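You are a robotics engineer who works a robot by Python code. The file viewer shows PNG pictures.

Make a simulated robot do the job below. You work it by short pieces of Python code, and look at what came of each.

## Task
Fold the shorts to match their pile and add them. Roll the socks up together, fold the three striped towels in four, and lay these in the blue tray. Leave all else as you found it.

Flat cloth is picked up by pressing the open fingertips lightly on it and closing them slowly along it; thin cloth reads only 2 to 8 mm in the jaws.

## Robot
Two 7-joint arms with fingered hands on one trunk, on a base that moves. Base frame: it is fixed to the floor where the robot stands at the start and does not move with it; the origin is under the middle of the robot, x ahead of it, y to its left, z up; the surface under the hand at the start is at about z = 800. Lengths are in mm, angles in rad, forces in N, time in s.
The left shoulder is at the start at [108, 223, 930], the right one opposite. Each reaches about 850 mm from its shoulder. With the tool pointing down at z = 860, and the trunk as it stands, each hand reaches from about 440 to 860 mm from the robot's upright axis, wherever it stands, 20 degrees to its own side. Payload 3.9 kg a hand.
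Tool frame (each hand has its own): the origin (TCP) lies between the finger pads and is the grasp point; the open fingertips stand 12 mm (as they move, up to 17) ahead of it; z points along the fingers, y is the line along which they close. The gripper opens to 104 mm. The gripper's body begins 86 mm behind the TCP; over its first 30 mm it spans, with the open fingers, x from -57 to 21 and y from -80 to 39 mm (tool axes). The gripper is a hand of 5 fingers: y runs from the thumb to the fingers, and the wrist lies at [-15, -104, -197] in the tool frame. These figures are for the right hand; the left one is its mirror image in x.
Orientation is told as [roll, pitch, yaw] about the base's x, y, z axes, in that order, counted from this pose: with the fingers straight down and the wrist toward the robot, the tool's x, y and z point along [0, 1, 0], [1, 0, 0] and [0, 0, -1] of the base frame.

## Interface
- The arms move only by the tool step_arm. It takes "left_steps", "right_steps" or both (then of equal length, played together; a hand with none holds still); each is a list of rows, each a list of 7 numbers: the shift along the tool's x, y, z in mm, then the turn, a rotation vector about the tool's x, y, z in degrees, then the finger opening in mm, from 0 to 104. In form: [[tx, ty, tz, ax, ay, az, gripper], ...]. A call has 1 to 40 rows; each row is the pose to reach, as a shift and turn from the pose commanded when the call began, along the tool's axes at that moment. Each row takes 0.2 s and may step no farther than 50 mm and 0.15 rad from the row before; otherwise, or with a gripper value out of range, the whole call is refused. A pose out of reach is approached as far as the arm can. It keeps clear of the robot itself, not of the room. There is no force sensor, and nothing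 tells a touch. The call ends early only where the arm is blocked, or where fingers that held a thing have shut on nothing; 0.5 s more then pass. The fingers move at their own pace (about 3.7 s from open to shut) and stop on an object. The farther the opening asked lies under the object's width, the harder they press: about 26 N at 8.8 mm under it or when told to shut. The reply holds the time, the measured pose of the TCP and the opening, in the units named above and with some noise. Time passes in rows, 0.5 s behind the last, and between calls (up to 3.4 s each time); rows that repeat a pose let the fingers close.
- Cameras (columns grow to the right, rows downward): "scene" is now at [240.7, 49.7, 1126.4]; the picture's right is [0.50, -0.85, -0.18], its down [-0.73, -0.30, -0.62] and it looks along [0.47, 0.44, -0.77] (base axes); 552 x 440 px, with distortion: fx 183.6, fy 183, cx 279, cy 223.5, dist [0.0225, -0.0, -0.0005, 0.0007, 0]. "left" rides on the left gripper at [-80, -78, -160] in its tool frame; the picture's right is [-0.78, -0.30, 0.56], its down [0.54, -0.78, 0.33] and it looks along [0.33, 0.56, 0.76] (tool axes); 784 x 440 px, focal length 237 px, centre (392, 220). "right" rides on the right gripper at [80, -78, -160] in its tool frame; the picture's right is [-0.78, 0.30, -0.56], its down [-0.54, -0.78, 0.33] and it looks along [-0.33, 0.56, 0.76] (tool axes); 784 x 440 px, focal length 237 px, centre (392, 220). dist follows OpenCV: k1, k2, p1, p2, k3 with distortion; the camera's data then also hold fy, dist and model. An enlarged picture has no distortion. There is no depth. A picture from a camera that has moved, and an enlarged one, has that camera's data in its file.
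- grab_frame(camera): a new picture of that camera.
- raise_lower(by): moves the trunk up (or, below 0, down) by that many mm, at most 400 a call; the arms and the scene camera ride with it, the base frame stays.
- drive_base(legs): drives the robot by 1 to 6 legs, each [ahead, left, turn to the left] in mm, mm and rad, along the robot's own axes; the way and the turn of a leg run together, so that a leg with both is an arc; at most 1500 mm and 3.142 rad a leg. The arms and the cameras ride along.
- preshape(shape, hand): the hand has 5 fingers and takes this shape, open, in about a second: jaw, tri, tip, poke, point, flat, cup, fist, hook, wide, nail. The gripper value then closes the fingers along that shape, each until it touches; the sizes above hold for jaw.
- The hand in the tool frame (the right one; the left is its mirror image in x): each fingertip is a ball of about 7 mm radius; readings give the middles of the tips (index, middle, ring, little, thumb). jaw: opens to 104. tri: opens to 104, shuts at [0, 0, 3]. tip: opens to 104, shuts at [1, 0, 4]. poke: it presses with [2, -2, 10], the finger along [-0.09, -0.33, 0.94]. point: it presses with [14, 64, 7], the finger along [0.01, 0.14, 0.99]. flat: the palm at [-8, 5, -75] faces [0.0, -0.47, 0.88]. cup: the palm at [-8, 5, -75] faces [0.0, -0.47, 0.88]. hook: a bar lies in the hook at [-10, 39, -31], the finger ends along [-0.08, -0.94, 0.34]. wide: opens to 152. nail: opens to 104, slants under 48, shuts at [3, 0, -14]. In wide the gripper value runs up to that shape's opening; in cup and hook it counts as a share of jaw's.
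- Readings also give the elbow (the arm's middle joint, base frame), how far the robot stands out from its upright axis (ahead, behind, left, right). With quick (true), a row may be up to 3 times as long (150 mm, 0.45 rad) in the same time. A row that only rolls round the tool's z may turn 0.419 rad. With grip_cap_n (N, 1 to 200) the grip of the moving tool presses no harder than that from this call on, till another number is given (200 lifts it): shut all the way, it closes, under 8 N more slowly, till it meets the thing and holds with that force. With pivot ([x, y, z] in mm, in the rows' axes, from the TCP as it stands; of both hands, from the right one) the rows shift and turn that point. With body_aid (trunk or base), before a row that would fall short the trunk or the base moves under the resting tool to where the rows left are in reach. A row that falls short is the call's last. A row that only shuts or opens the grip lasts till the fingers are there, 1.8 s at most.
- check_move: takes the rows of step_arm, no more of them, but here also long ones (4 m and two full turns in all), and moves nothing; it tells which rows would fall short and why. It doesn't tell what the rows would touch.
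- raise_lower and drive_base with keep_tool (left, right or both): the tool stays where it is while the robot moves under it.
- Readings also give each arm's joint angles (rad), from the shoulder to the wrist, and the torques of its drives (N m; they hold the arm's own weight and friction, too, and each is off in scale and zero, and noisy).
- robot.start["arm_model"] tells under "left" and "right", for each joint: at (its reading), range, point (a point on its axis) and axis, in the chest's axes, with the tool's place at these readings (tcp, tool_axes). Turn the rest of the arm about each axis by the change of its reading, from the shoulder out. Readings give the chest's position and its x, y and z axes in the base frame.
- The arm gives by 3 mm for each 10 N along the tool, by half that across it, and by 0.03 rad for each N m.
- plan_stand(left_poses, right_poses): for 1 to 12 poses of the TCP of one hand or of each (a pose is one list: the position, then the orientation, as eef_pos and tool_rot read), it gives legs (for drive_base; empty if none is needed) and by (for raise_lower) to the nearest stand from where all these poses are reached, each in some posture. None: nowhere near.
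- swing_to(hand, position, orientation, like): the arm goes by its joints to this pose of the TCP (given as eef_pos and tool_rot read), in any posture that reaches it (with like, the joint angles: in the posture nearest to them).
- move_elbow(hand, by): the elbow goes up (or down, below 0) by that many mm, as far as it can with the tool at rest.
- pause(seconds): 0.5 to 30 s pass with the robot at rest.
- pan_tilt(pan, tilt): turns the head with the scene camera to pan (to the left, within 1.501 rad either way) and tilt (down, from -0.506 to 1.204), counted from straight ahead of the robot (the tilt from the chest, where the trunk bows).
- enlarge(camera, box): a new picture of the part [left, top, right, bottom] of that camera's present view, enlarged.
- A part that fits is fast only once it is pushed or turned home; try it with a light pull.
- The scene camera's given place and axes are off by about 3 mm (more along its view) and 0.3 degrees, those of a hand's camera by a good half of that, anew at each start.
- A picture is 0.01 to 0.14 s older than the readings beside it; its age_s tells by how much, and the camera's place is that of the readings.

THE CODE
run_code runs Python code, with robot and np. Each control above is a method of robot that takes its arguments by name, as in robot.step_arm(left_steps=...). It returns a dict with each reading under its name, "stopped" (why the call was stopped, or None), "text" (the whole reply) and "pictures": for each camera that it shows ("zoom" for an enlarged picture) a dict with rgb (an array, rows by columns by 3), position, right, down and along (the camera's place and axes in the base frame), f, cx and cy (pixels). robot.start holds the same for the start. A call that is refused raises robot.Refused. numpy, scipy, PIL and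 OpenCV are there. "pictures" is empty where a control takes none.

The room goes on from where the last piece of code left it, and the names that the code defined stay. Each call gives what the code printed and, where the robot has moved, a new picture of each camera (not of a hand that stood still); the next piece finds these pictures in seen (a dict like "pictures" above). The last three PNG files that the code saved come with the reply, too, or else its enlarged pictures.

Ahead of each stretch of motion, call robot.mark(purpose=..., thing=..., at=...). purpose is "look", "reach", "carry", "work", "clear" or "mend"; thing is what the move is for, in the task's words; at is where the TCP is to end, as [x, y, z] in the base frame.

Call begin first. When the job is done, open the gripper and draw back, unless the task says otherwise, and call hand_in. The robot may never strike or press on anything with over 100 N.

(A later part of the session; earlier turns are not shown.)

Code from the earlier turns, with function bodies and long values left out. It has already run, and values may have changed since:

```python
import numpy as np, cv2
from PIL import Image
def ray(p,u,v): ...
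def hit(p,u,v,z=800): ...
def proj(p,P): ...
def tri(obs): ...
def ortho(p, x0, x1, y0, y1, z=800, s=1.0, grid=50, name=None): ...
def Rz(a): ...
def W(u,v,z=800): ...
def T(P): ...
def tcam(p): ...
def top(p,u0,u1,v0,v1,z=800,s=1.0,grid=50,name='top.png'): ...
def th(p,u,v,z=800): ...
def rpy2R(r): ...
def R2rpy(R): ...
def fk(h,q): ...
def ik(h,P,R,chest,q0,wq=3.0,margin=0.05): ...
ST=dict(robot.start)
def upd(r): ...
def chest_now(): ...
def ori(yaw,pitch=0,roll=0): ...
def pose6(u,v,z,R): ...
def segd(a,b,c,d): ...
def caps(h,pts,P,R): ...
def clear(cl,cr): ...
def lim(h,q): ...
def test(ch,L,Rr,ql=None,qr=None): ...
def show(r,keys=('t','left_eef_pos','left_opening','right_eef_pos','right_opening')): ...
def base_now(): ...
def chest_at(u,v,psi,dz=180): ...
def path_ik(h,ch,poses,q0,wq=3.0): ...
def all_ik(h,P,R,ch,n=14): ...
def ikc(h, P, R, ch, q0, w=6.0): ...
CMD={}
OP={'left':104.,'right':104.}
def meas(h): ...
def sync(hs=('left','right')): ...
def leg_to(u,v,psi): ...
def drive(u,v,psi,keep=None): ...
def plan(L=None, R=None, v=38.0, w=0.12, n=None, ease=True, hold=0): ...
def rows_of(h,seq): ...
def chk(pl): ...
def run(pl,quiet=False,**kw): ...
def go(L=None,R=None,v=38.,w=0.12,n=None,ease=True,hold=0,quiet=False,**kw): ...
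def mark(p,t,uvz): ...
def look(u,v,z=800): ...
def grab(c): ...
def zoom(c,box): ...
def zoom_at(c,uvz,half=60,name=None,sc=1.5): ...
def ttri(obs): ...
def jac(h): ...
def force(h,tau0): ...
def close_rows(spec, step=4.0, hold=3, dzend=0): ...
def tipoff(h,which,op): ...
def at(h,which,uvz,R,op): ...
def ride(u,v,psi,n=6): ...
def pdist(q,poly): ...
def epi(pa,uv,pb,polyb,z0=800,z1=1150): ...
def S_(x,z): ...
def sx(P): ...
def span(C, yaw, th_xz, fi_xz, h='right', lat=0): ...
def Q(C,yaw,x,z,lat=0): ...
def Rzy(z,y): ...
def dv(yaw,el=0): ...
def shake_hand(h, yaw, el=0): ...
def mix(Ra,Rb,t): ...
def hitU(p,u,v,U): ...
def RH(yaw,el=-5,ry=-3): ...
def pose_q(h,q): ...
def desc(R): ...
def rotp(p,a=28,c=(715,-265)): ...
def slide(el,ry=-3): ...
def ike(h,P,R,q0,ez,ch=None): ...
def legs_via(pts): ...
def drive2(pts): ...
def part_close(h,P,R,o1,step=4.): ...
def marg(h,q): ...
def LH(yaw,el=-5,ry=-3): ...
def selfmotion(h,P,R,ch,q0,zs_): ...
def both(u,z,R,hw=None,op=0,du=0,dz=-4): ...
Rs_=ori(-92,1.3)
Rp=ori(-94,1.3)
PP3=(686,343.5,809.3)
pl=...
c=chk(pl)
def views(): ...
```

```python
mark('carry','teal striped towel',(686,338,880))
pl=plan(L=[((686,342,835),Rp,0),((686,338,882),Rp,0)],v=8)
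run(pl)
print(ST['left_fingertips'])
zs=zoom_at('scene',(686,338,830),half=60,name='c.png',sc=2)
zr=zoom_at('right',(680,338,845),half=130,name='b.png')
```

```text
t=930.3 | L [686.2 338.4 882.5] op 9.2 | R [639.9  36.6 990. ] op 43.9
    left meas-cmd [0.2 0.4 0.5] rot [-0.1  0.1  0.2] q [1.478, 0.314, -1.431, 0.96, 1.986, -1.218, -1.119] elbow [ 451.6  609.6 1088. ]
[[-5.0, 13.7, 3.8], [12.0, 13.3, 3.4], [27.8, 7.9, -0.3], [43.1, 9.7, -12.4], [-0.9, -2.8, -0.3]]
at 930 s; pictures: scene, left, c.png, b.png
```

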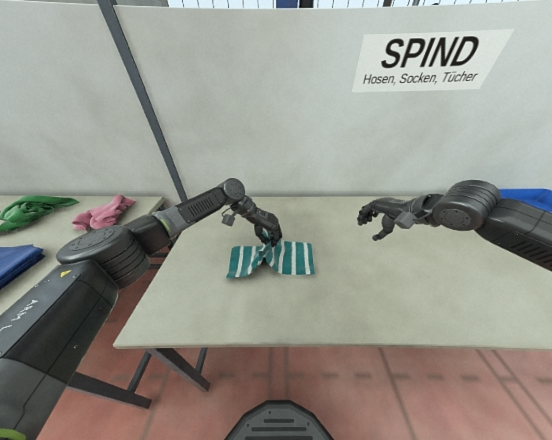

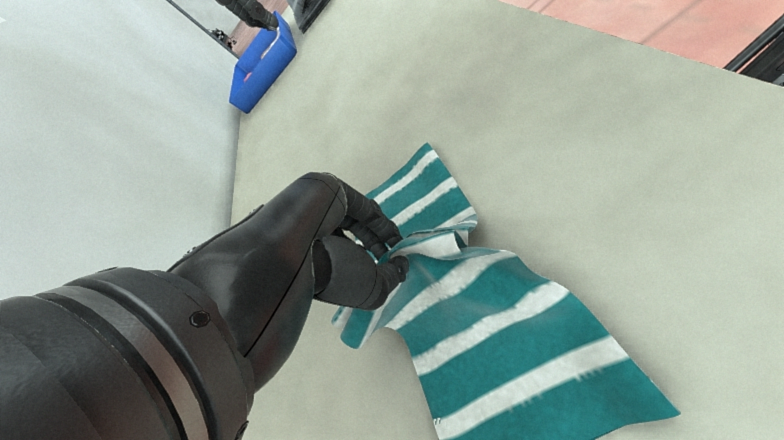

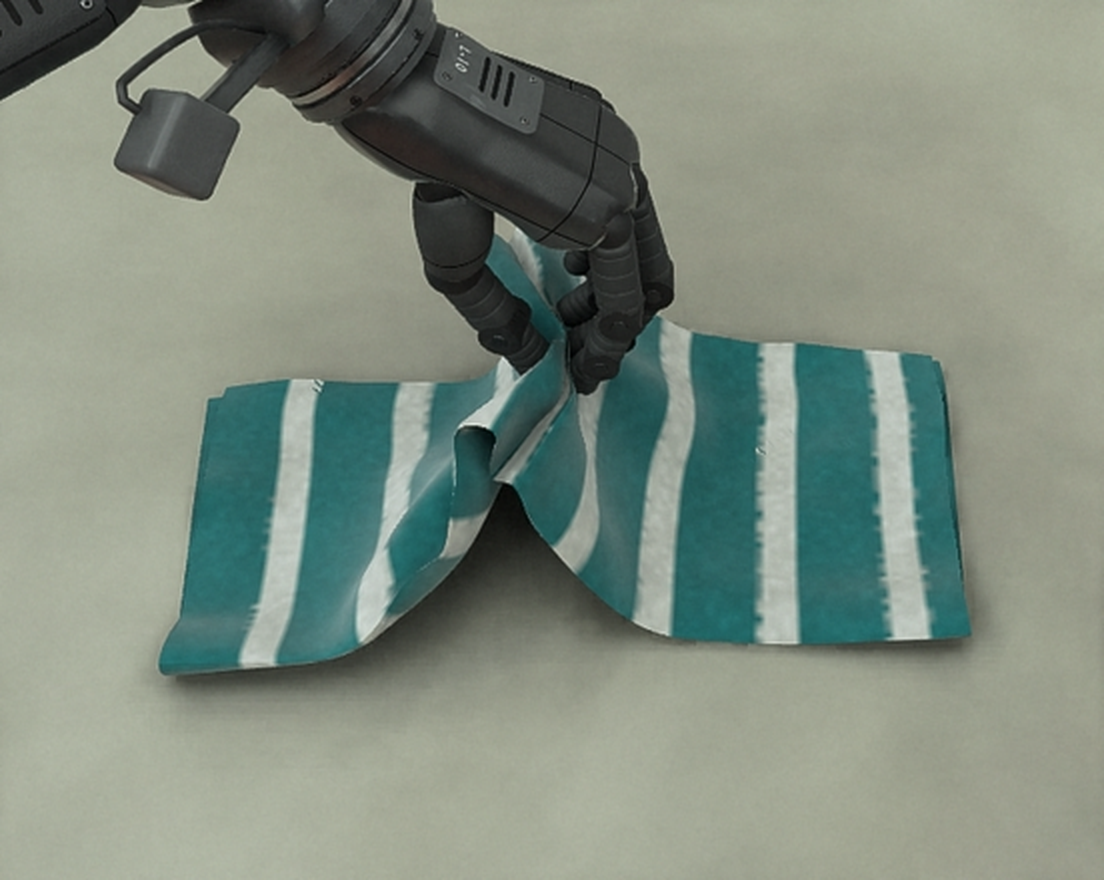

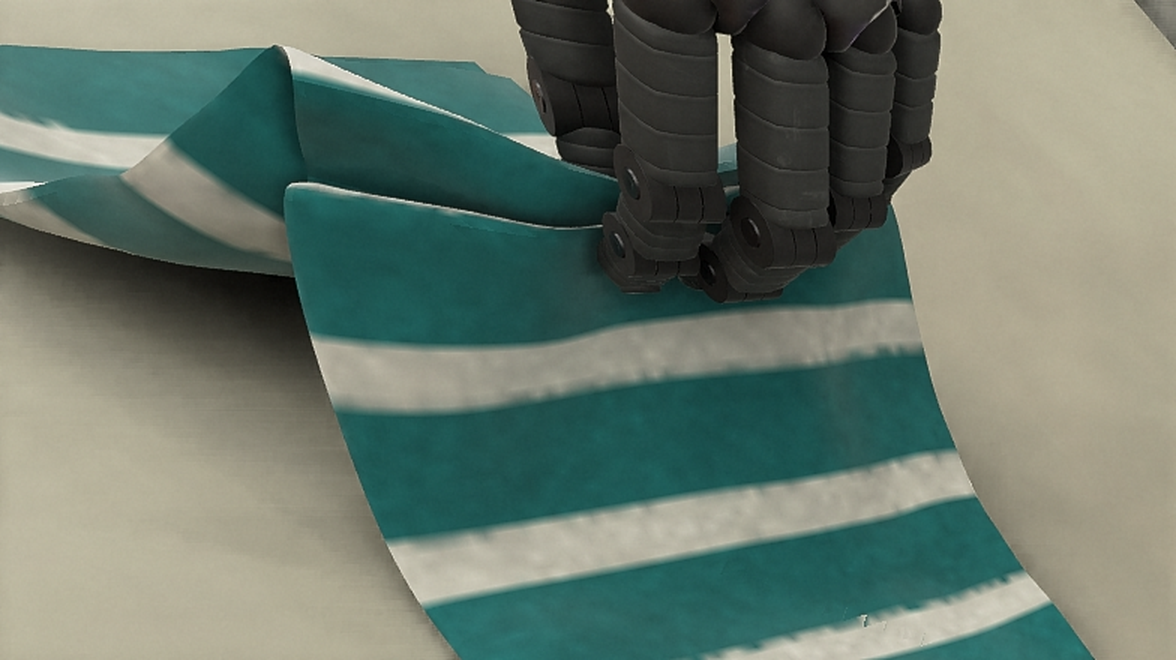

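```python
z=zoom('left',[290,280,430,380]); Image.fromarray(z['rgb']).resize((z['rgb'].shape[1]*3//2,z['rgb'].shape[0]*3//2),Image.LANCZOS).save('a.png')
z=zoom('left',[370,190,580,330]); Image.fromarray(z['rgb']).resize((z['rgb'].shape[1]*3//2,z['rgb'].shape[0]*3//2),Image.LANCZOS).save('b.png')
zs=zoom_at('scene',(686,338,830),half=85); top(zs,560,820,70,610,z=806,s=2.4,name='c.png')
```

```text
at 930 s; pictures: a.png, b.png, c.png
```

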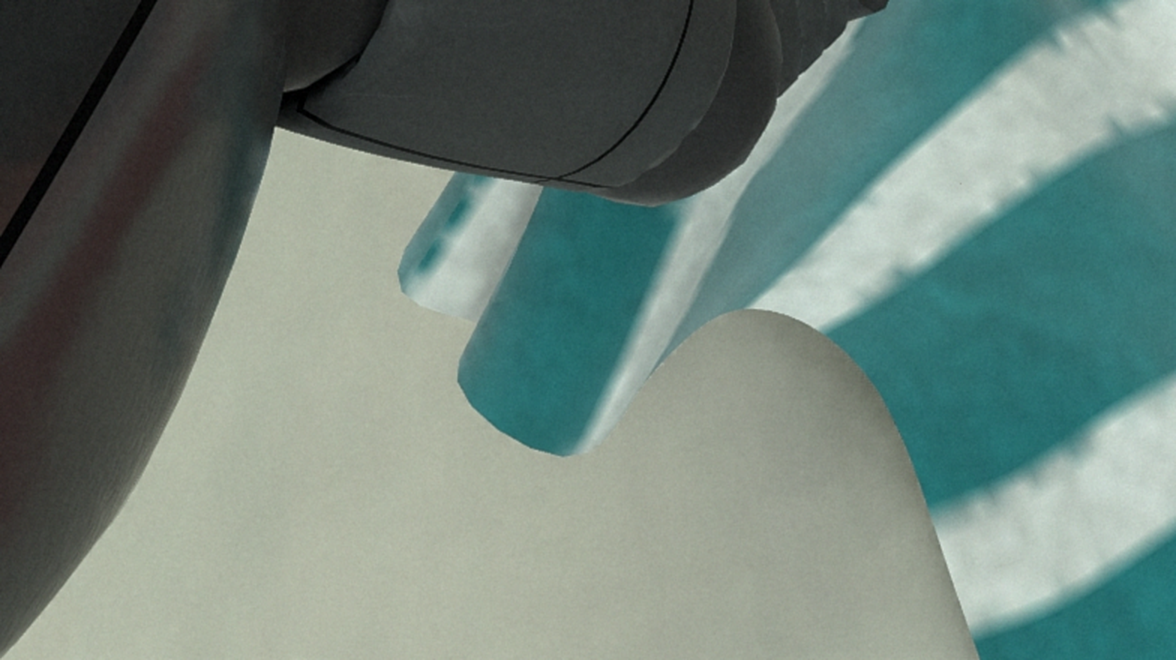

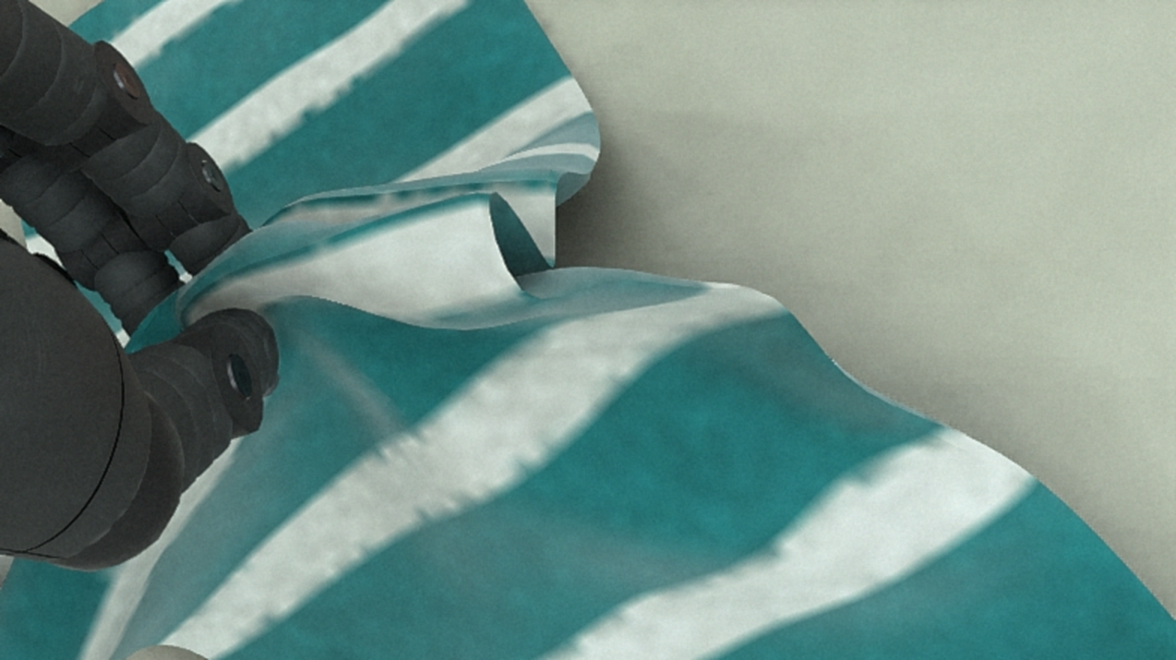

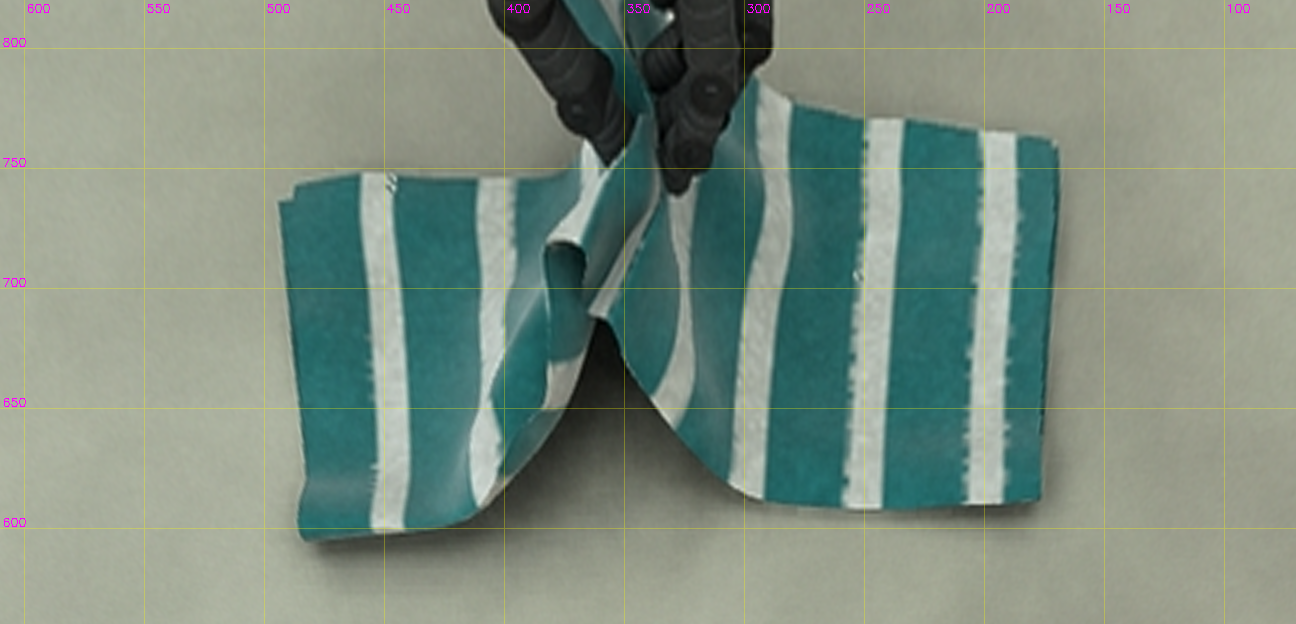

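```python
mark('carry','teal striped towel',(690,320,1130))
pl=plan(L=[((686,335,950),ori(-92,4),0),((688,328,1040),ori(-89,9),0),((690,320,1130),ori(-86,14),0)],v=13); c=chk(pl)
if 'short' not in c['text']:
    run(pl)
    print(ST['left_fingertips'])
    zs=zoom_at('scene',(690,320,1020),half=70,name='c.png',sc=2)
    zr=zoom_at('right',(690,320,1020),half=260,name='b.png')
    zl=zoom_at('left',(690,320,1020),half=200,name='a.png')
```

```text
CHECK: every row is in reach
left fingertips at the last pose, as now bent (base frame): [[514.0, 547.0, 1130.0], [528.0, 556.0, 1130.0], [540.0, 568.0, 1132.0], [553.0, 576.0, 1144.0], [510.0, 565.0, 1129.0]]
t=935.4 | L [ 689.8  319.7 1130.5] op 8.0 | R [639.8  36.5 989.9] op 43.9
    left meas-cmd [-0.2 -0.3  0.5] rot [ 0.1  0.2 -0.3] q [1.796, 0.326, -1.267, 0.929, 2.15, -1.351, -0.846] elbow [ 449.  614. 1191.]
[[-4.2, 13.7, 3.3], [10.9, 12.7, 3.9], [28.6, 7.9, 1.1], [42.0, 9.3, -12.3], [-0.9, -2.8, -0.3]]
at 936 s; pictures: scene, left, c.png, b.png, a.png
```

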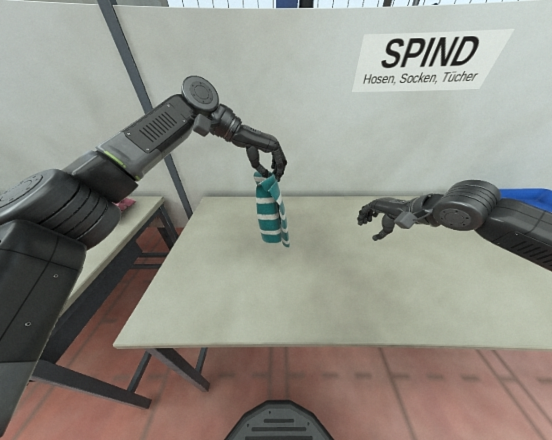

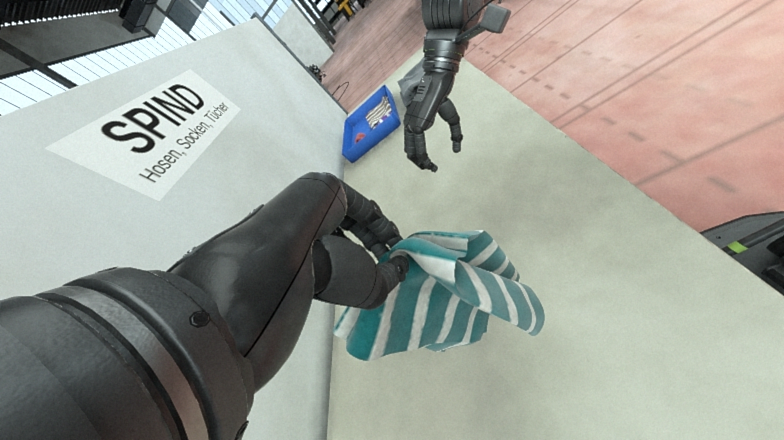

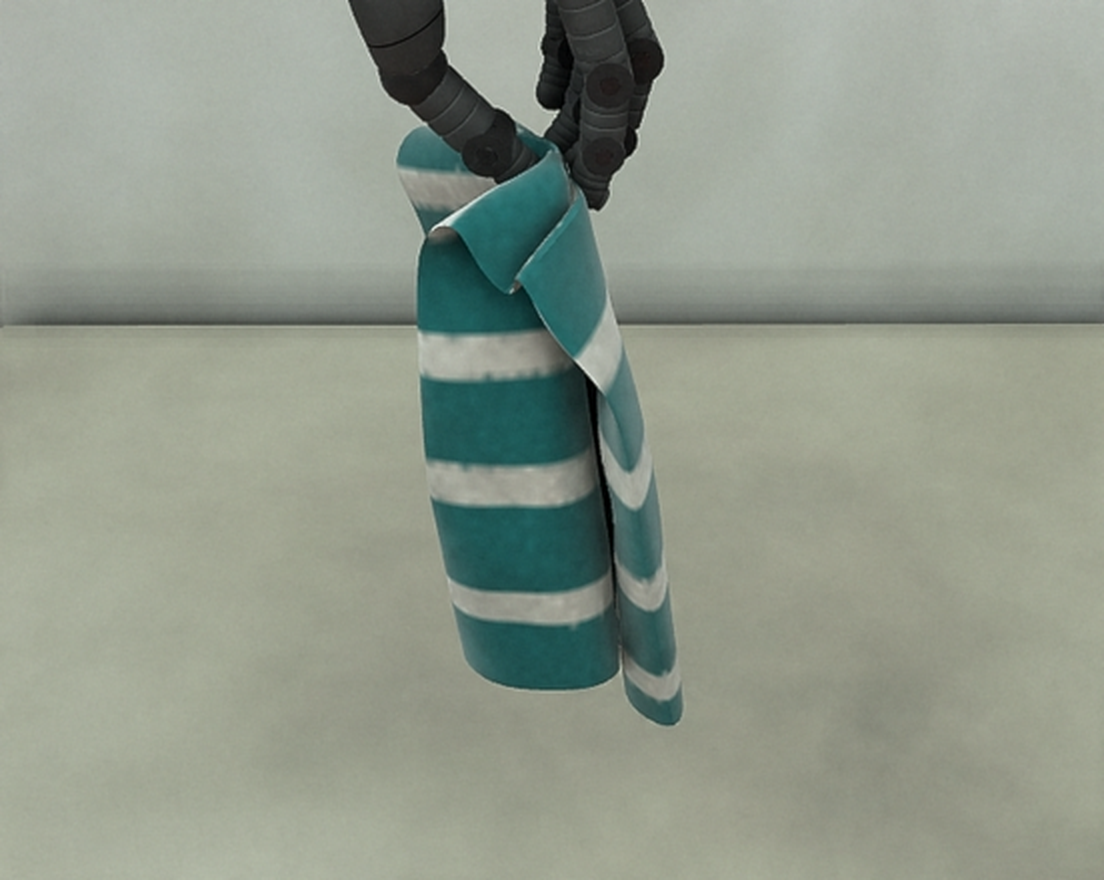

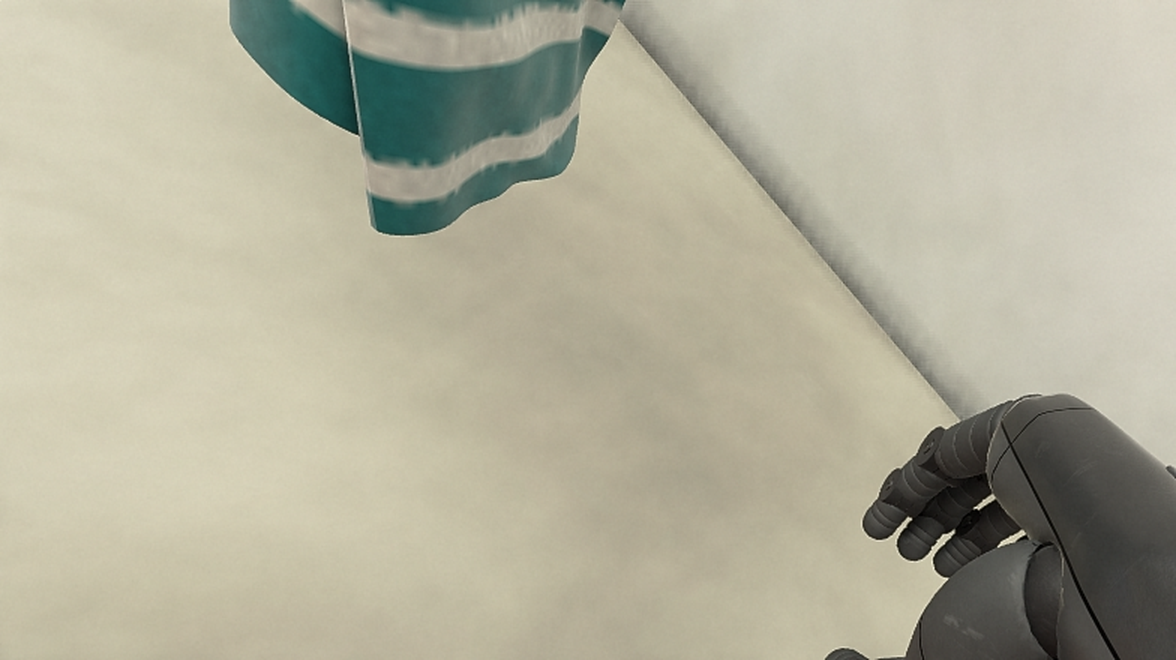

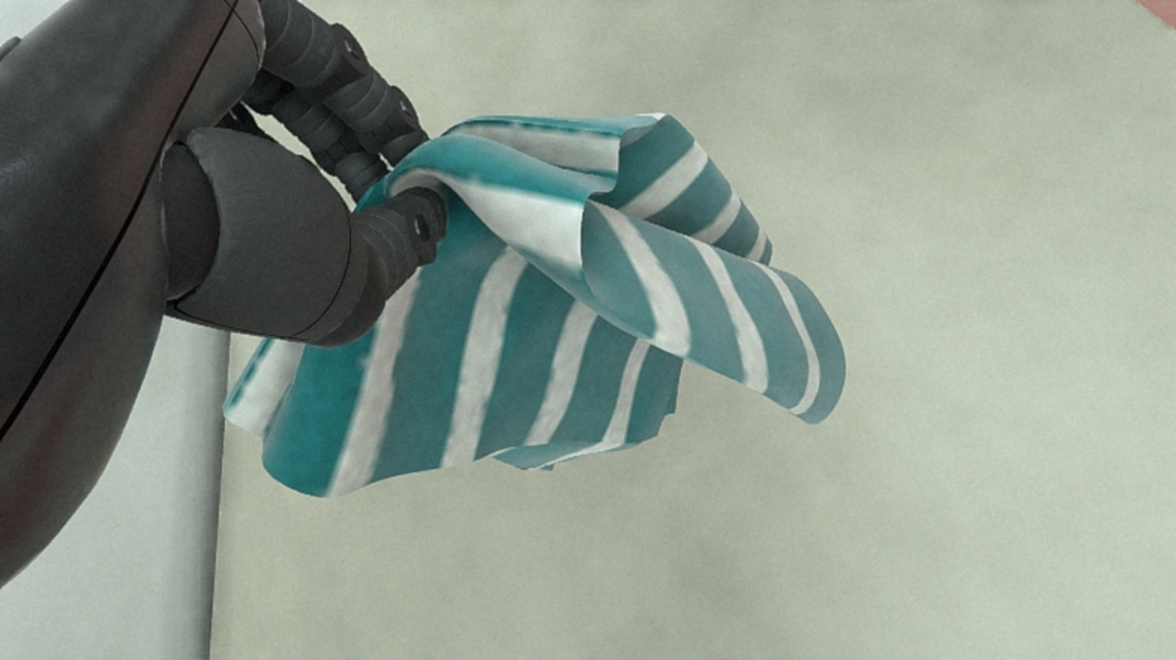

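```python
ride(185,-640,-4,4)
for b in ((203,-890,-20),(205,-850,-18),(200,-930,-25)):
    q=np.array(ST['left_joint angles']); out=[]
    for P,R in (((764,-664,1130),ori(-90,14)),((866,-735,1050),ori(-90,6)),((866,-885,940),ori(-90,-6)),((866,-975,850),ori(-90,-18)),((866,-995,860),ori(-90,-4))):
        q,e,pts=ikc('left',W(*P),R,chest_at(*b),q); out.append((round(e,1),marg('left',q),np.round(T(pts[3]))))
    print(b); [print('   ',o) for o in out]
ps=grab('scene'); pl_=grab('left')
```

```text
[143.7 -10. ] [array([ 722.4,   -8.8, 1130.5]), array([ 665.4, -290.7,  989.9])]
[ 168.3 -324.7] [array([ 746.9, -338. , 1130.5]), array([ 682.9, -618.3,  989.9])]
[ 185. -640.] [array([ 763.1, -667.7, 1130.5]), array([ 692.1, -946.4,  989.9])]
(203, -890, -20)
    (0.1, (0.36, 6), array([ 522., -445., 1151.]))
    (0.1, (0.4, 6), array([ 598., -545., 1148.]))
    (0.0, (0.61, 6), array([ 627., -641., 1107.]))
    (1.7, (0.25, 4), array([ 611., -797., 1092.]))
    (0.2, (0.47, 4), array([ 619., -752., 1071.]))
(205, -850, -18)
    (0.1, (0.42, 6), array([ 534., -417., 1147.]))
    (0.1, (0.44, 6), array([ 604., -525., 1146.]))
    (0.1, (0.61, 6), array([ 626., -642., 1110.]))
    (18.4, (0.12, 4), array([ 592., -789., 1101.]))
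    (8.2, (0.14, 4), array([ 599., -772., 1095.]))
(200, -930, -25)
    (0.1, (0.27, 6), array([ 515., -477., 1151.]))
    (0.1, (0.36, 6), array([ 595., -563., 1148.]))
    (0.0, (0.61, 6), array([ 629., -639., 1106.]))
    (0.0, (0.66, 6), array([ 640., -753., 1078.]))
    (0.0, (0.74, 6), array([ 635., -727., 1055.]))
at 936 s; pictures: none, as the robot has not moved
```

```python
mark('carry','teal striped towel',(763,-668,1130))
r=drive(185,-640,-4)
print(ST['left_fingertips'], r.get('stopped'))
if not r.get('stopped'):
    r=drive(201,-915,-24,keep='left'); print(r.get('stopped'))
look(860,-850,860); sync()
print(ST['left_fingertips'])
zs=zoom_at('scene',(850,-800,900),half=140,name='c.png',sc=2)
zt=zoom_at('scene',(930,-850,830),half=100)
top(zt,730,1140,-1100,-580,z=820,s=1.8,grid=50,name='a.png')
```

```text
t=942.0 | L [ 760.8 -674.6 1130. ] op 8.0 | R [ 689.1 -952.9  990.4] op 43.9
base [ 180.  -646.2   -4.4]
[[-4.2, 13.7, 3.3], [10.9, 12.7, 3.9], [28.6, 7.9, 1.1], [42.0, 9.3, -12.3], [-1.1, -1.6, 0.4]] None
t=948.3 | L [ 759.5 -672.4 1130.3] op 7.8 | R [  579.4 -1373.6   990.7] op 43.9
base [ 199.9 -912.9  -23.7]
None
[[-4.2, 13.7, 3.3], [10.9, 12.7, 3.9], [28.6, 7.9, 1.1], [42.0, 9.3, -12.3], [-1.1, -1.6, 0.4]]
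at 950 s; pictures: scene, right, left, c.png, a.png
```

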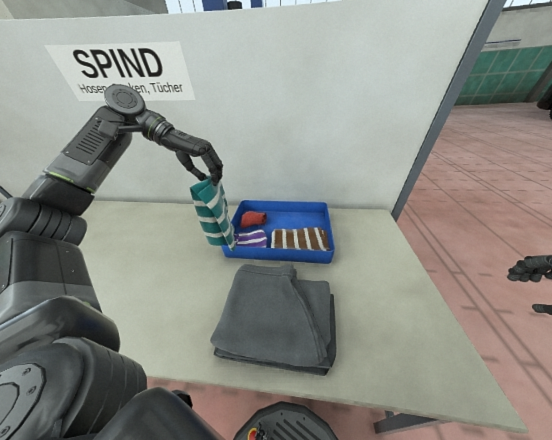

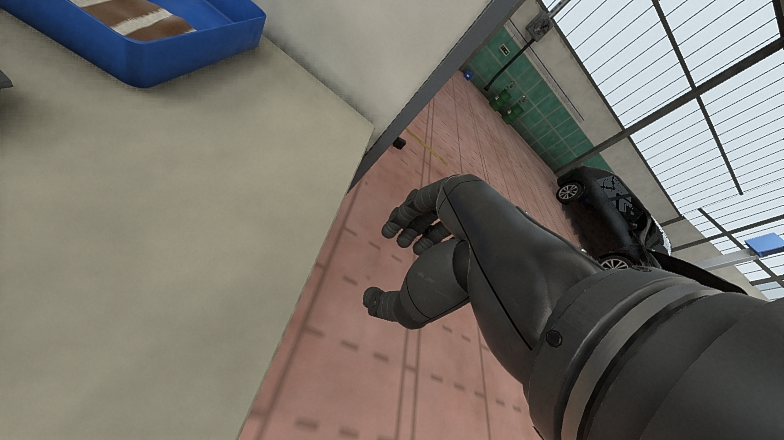

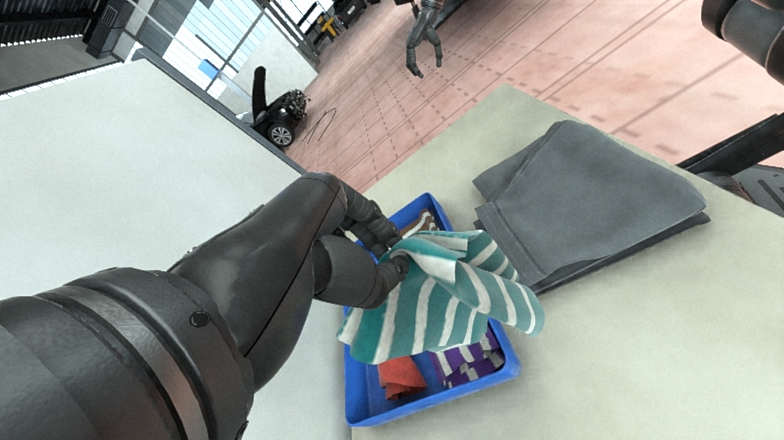

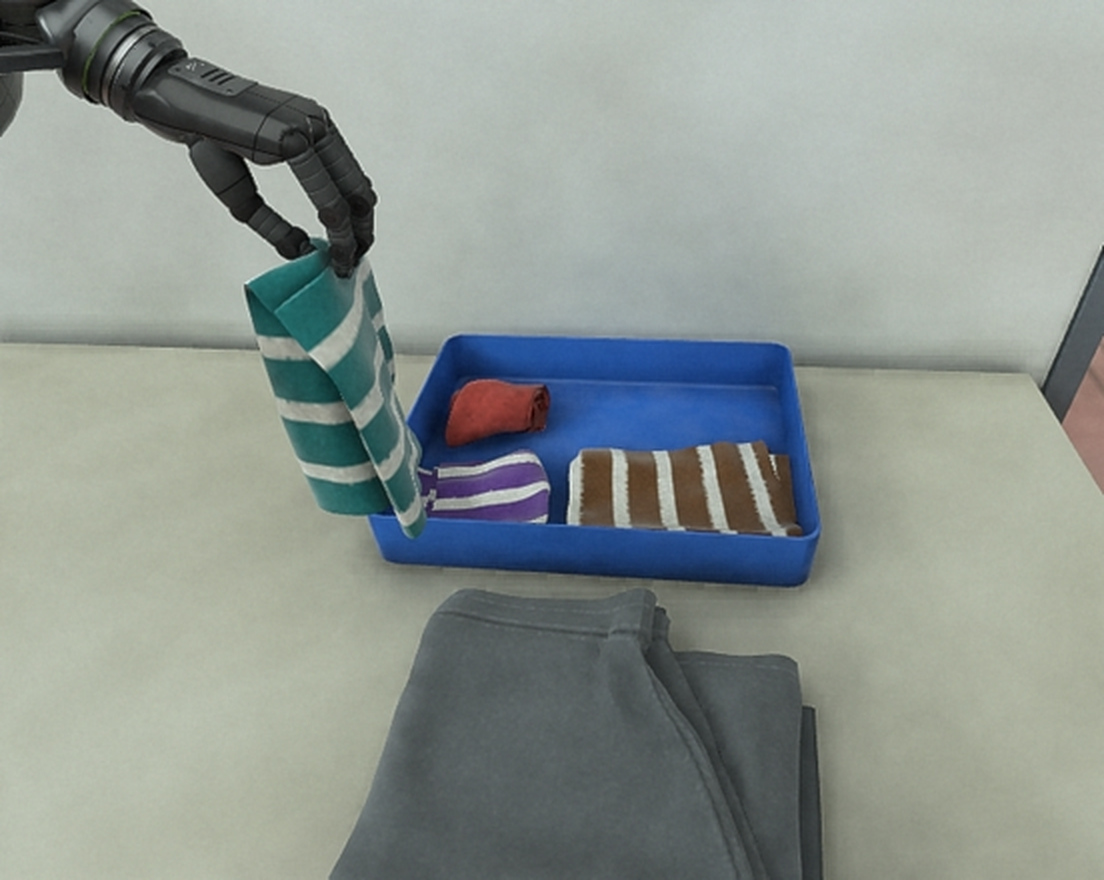

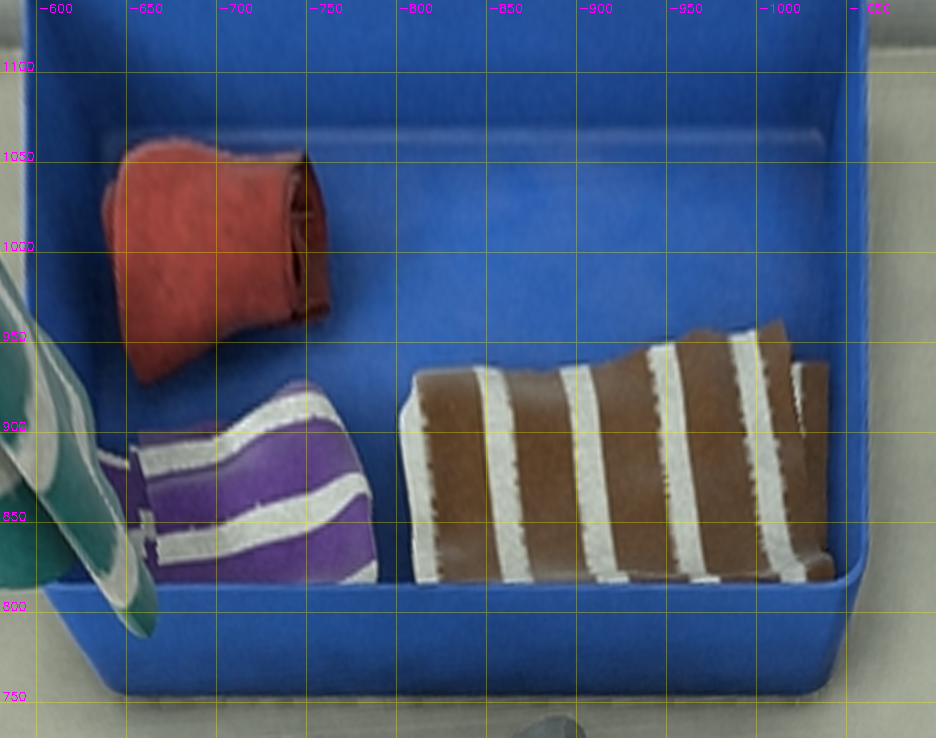

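```python
mark('carry','teal striped towel',(872,-975,850))
Lw=[((845,-682,1112),ori(-90,12),0),((872,-712,1066),ori(-90,8),0),((872,-768,1018),ori(-90,3),0),((872,-828,980),ori(-90,-2),0),((872,-884,938),ori(-90,-8),0)]
pl=plan(L=Lw,v=18,w=0.1); c=chk(pl); print(c['text'][:40])
if 'short' not in c['text']:
    run(pl)
    zs=zoom_at('scene',(870,-830,870),half=60,name='c.png',sc=2)
    zl=zoom_at('left',(870,-810,850),half=200,name='a.png')
```

```text
CHECK: every row is in reach
left fingertips at the last pose, as now bent (base frame): [[1148.0, -492.0, 932.0], [1162.0, -485.0, 933.0], [1176.0, -475.0, 936.0], [1191.0, -471.0, 949.0], [1145.0, -477.0, 939.0]]
every row is in reach
left fingertips at
t=955.6 | L [ 872.1 -884.6  938. ] op 4.8 | R [  579.8 -1374.3   990.3] op 43.9
    left meas-cmd [ 0.1 -0.6  0. ] rot [0.1 0.2 0. ] q [1.552, 0.733, -1.326, 0.997, 1.812, -1.379, -0.925] elbow [ 635.9 -639.4 1117. ]
at 956 s; pictures: scene, left, c.png, a.png
```

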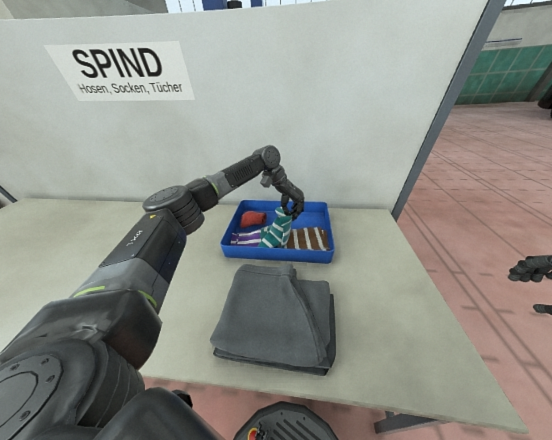

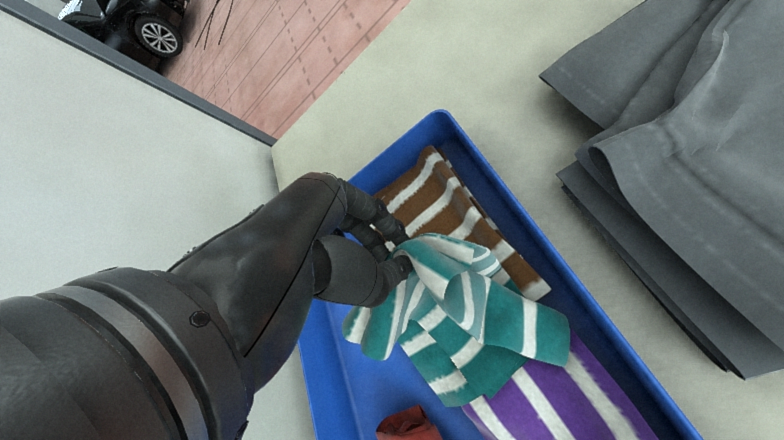

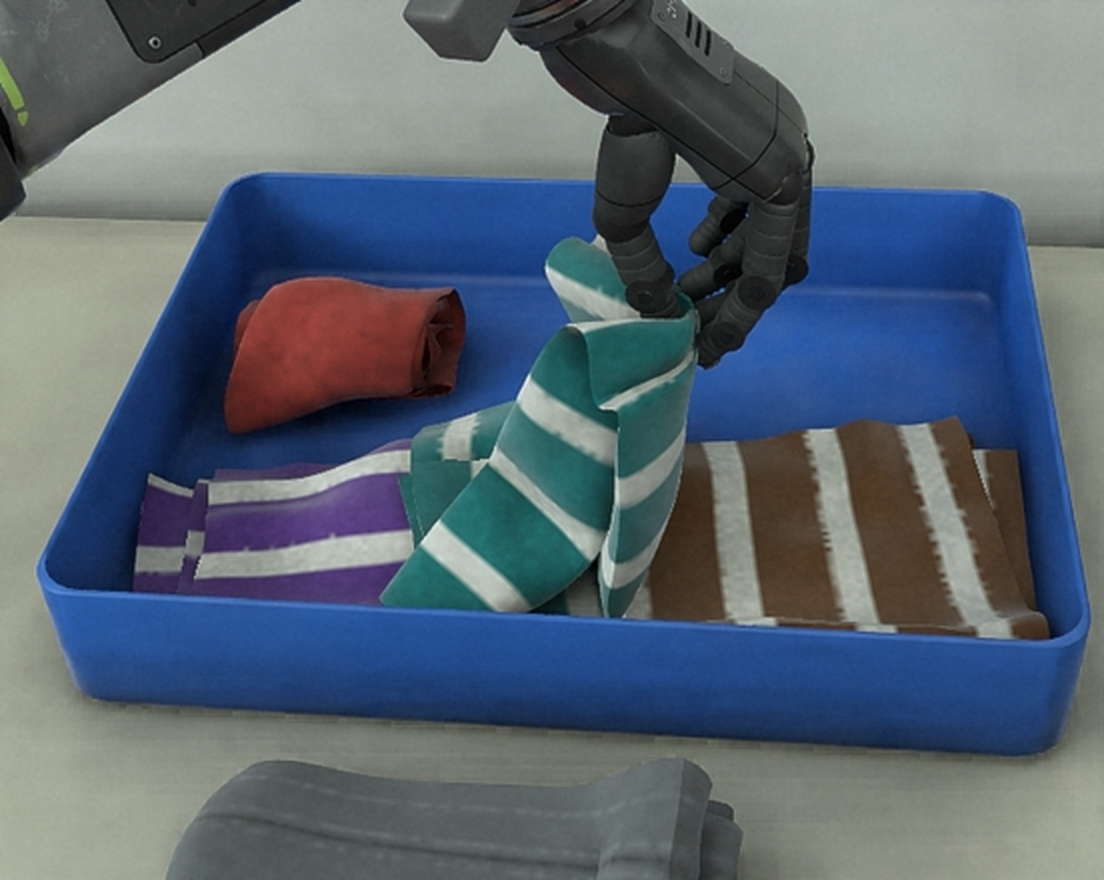

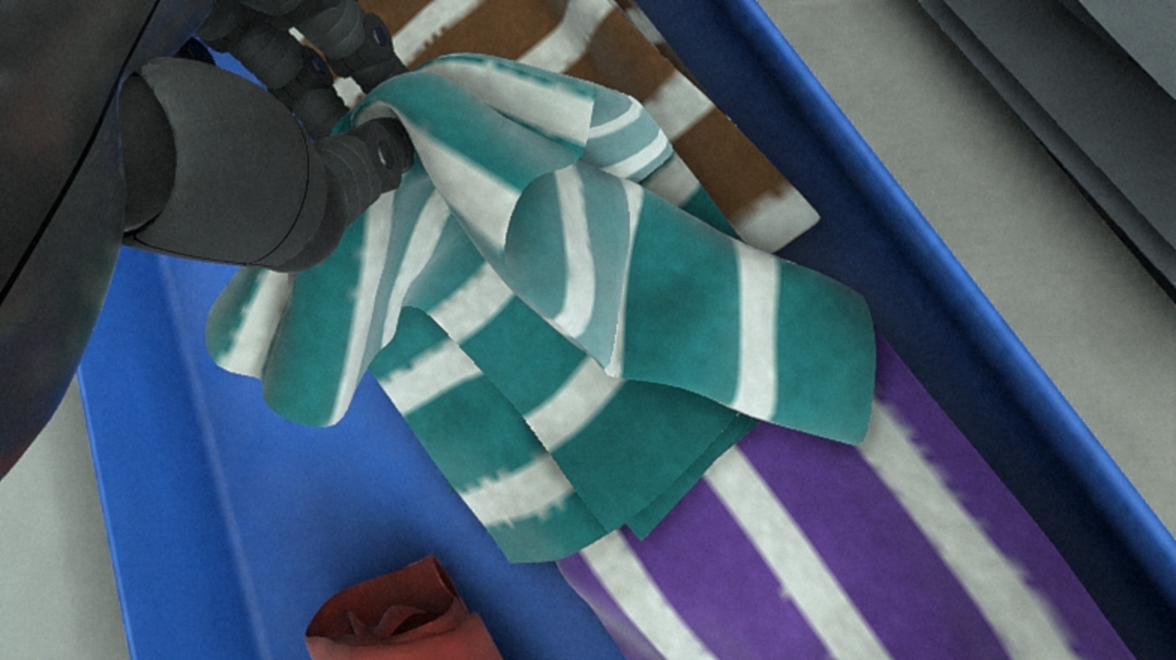

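```python
Lw=[((878,-930,897),ori(-92,-12),0),((883,-963,868),ori(-94,-16),0),((885,-982,853),ori(-95,-18),0)]
pl=plan(L=Lw,v=14,w=0.1); c=chk(pl); print(c['text'][:40])
if 'short' not in c['text']:
    run(pl); print(ST['left_fingertips'])
    zs=zoom_at('scene',(870,-890,840),half=50,name='c.png',sc=2)
    zl=zoom_at('left',(870,-900,835),half=260,name='a.png')
```

```text
CHECK: every row is in reach
left fingertips at the last pose, as now bent (base frame): [[1191.0, -577.0, 846.0], [1211.0, -569.0, 846.0], [1225.0, -559.0, 851.0], [1240.0, -561.0, 863.0], [1193.0, -561.0, 853.0]]
every row is in reach
left fingertips at
t=959.2 | L [ 884.8 -983.7  853.4] op 4.0 | R [  579.5 -1375.    990. ] op 43.9
    left meas-cmd [-0.2 -1.7  0.4] rot [-0.  -0.   0.1] q [1.51, 0.241, -1.389, 0.401, 1.682, -1.36, -1.129] elbow [ 636.1 -798.9 1097. ]
[[-9.6, 13.5, 4.3], [12.5, 11.1, 4.2], [27.5, 5.7, 1.1], [41.9, 8.0, -12.3], [-3.3, -2.9, 1.3]]
at 959 s; pictures: scene, left, c.png, a.png
```

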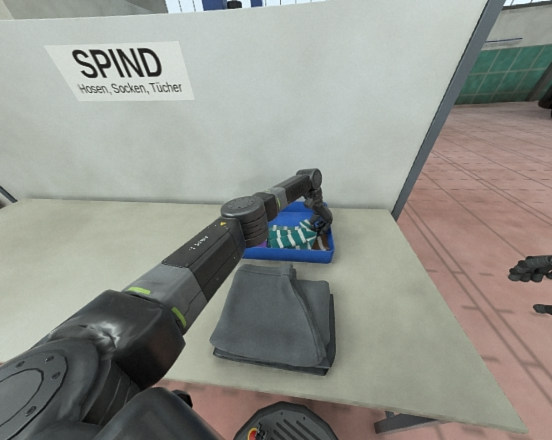

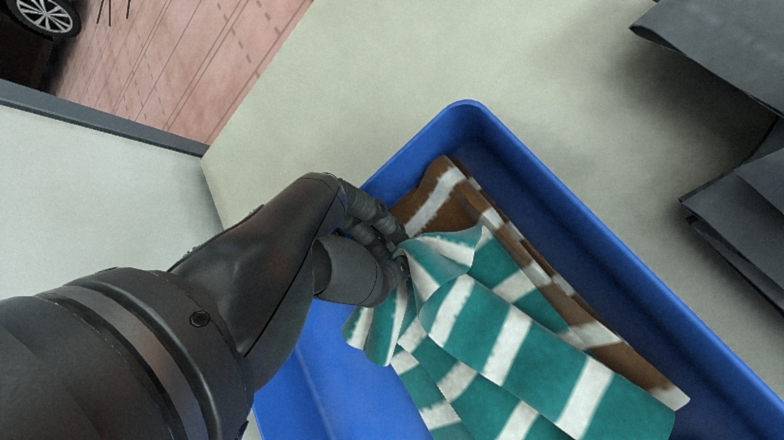

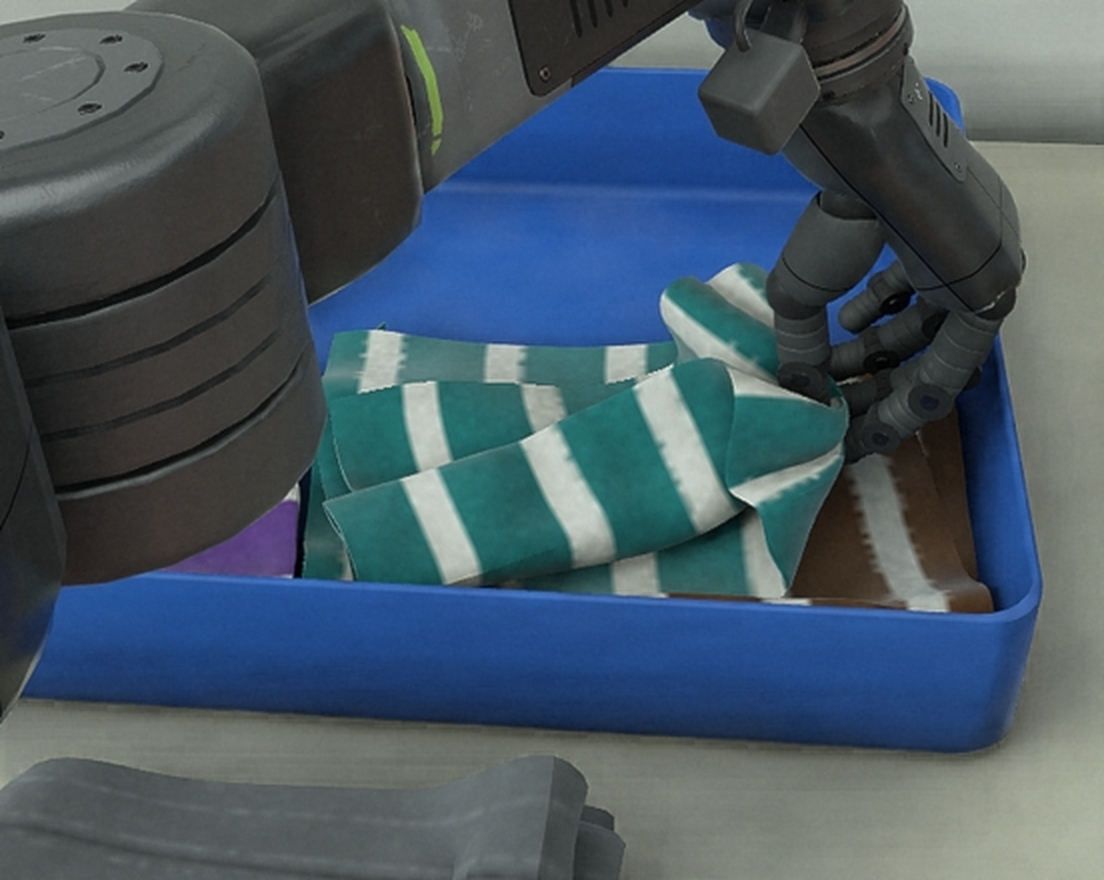

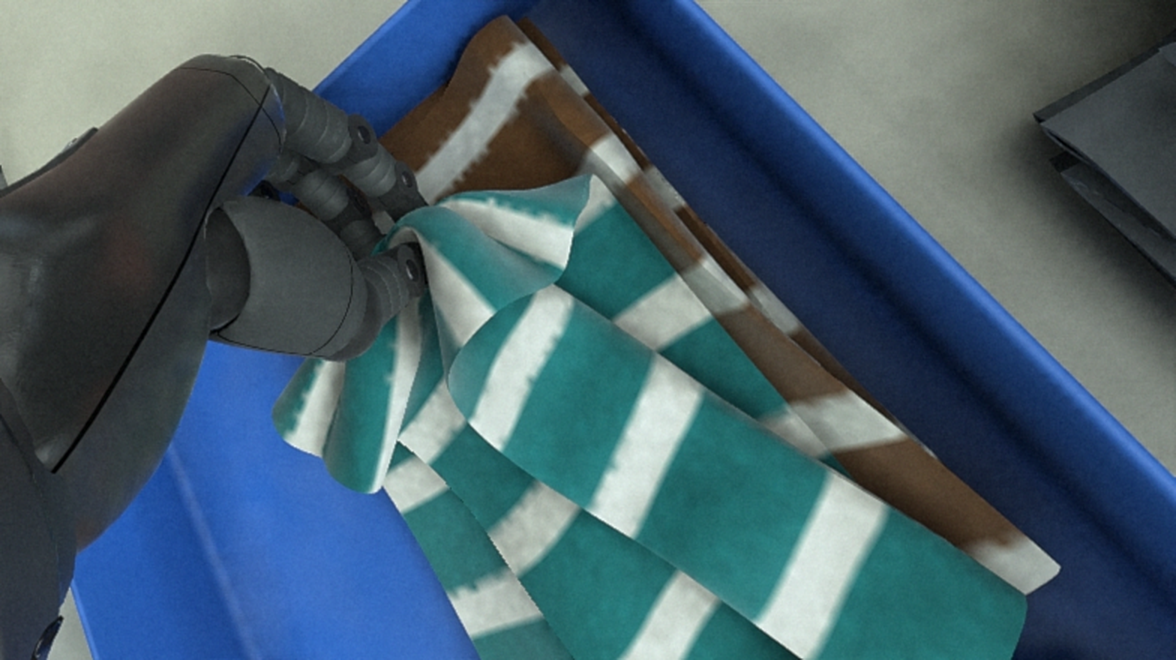

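```python
Ra=ori(-95,-18)
t0=np.array(T(CMD['left'][0]))+T(Ra@tipoff('left','thumb',2)); print(t0)
mark('clear','teal striped towel',(850,-930,1000))
L=[at('left','thumb',t0+np.array([0,-d,dz]),ori(-94,p),o) for o,p,d,dz in ((10,-13,0,1),(20,-7,2,2),(28,-1,5,4),(30,3,14,10))]
print([np.round(x[0],1) for x in L])
p1=plan(L=L,v=3.5,ease=False,hold=1)
keep=(dict(CMD),dict(OP))
CMD['left']=p1['left'][-1][:2]; OP['left']=p1['left'][-1][2]
p2=plan(L=[((885,-1018,888),ori(-92,4),32),((882,-1005,935),ori(-88,4),36),((860,-930,985),ori(-70,6),40)],v=20)
CMD.update(keep[0]); OP.update(keep[1])
pl={'left':p1['left']+p2['left']}; c=chk(pl); print(c['text'][:40])
if 'short' not in c['text']:
    run(pl)
    zs=zoom_at('scene',(880,-890,830),half=50,name='c.png',sc=2)
    zl=zoom_at('left',(880,-890,830),half=170,name='a.png')
    top(zs,760,1020,-1070,-720,z=830,s=3,name='b.png')
```

```text
[ 885.8 -973.1  853. ]
[array([ 884.9, -985.9,  853.9]), array([ 884.5, -992.8,  855.6]), array([ 884.3, -999.6,  859.4]), array([  884.2, -1009.4,   866.9])]
CHECK: every row is in reach
left fingertips at the last pose, as now bent (base frame): [[1155.0, -542.0, 983.0], [1170.0, -525.0, 983.0], [1178.0, -510.0, 985.0], [1188.0, -501.0, 998.0], [1149.0, -525.0, 984.0]]
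every row is in reach
left fingertips at
t=964.1 | L [ 860.1 -930.9  984.8] op 38.2 | R [  580.  -1374.4   990.1] op 43.9
    left meas-cmd [ 0.1 -0.9 -0.2] rot [ 0.1 -0.  -0. ] q [1.524, 0.871, -1.264, 1.34, 1.723, -1.065, -0.41] elbow [ 620.5 -596.  1116. ]
at 964 s; pictures: scene, left, c.png, a.png, b.png
```

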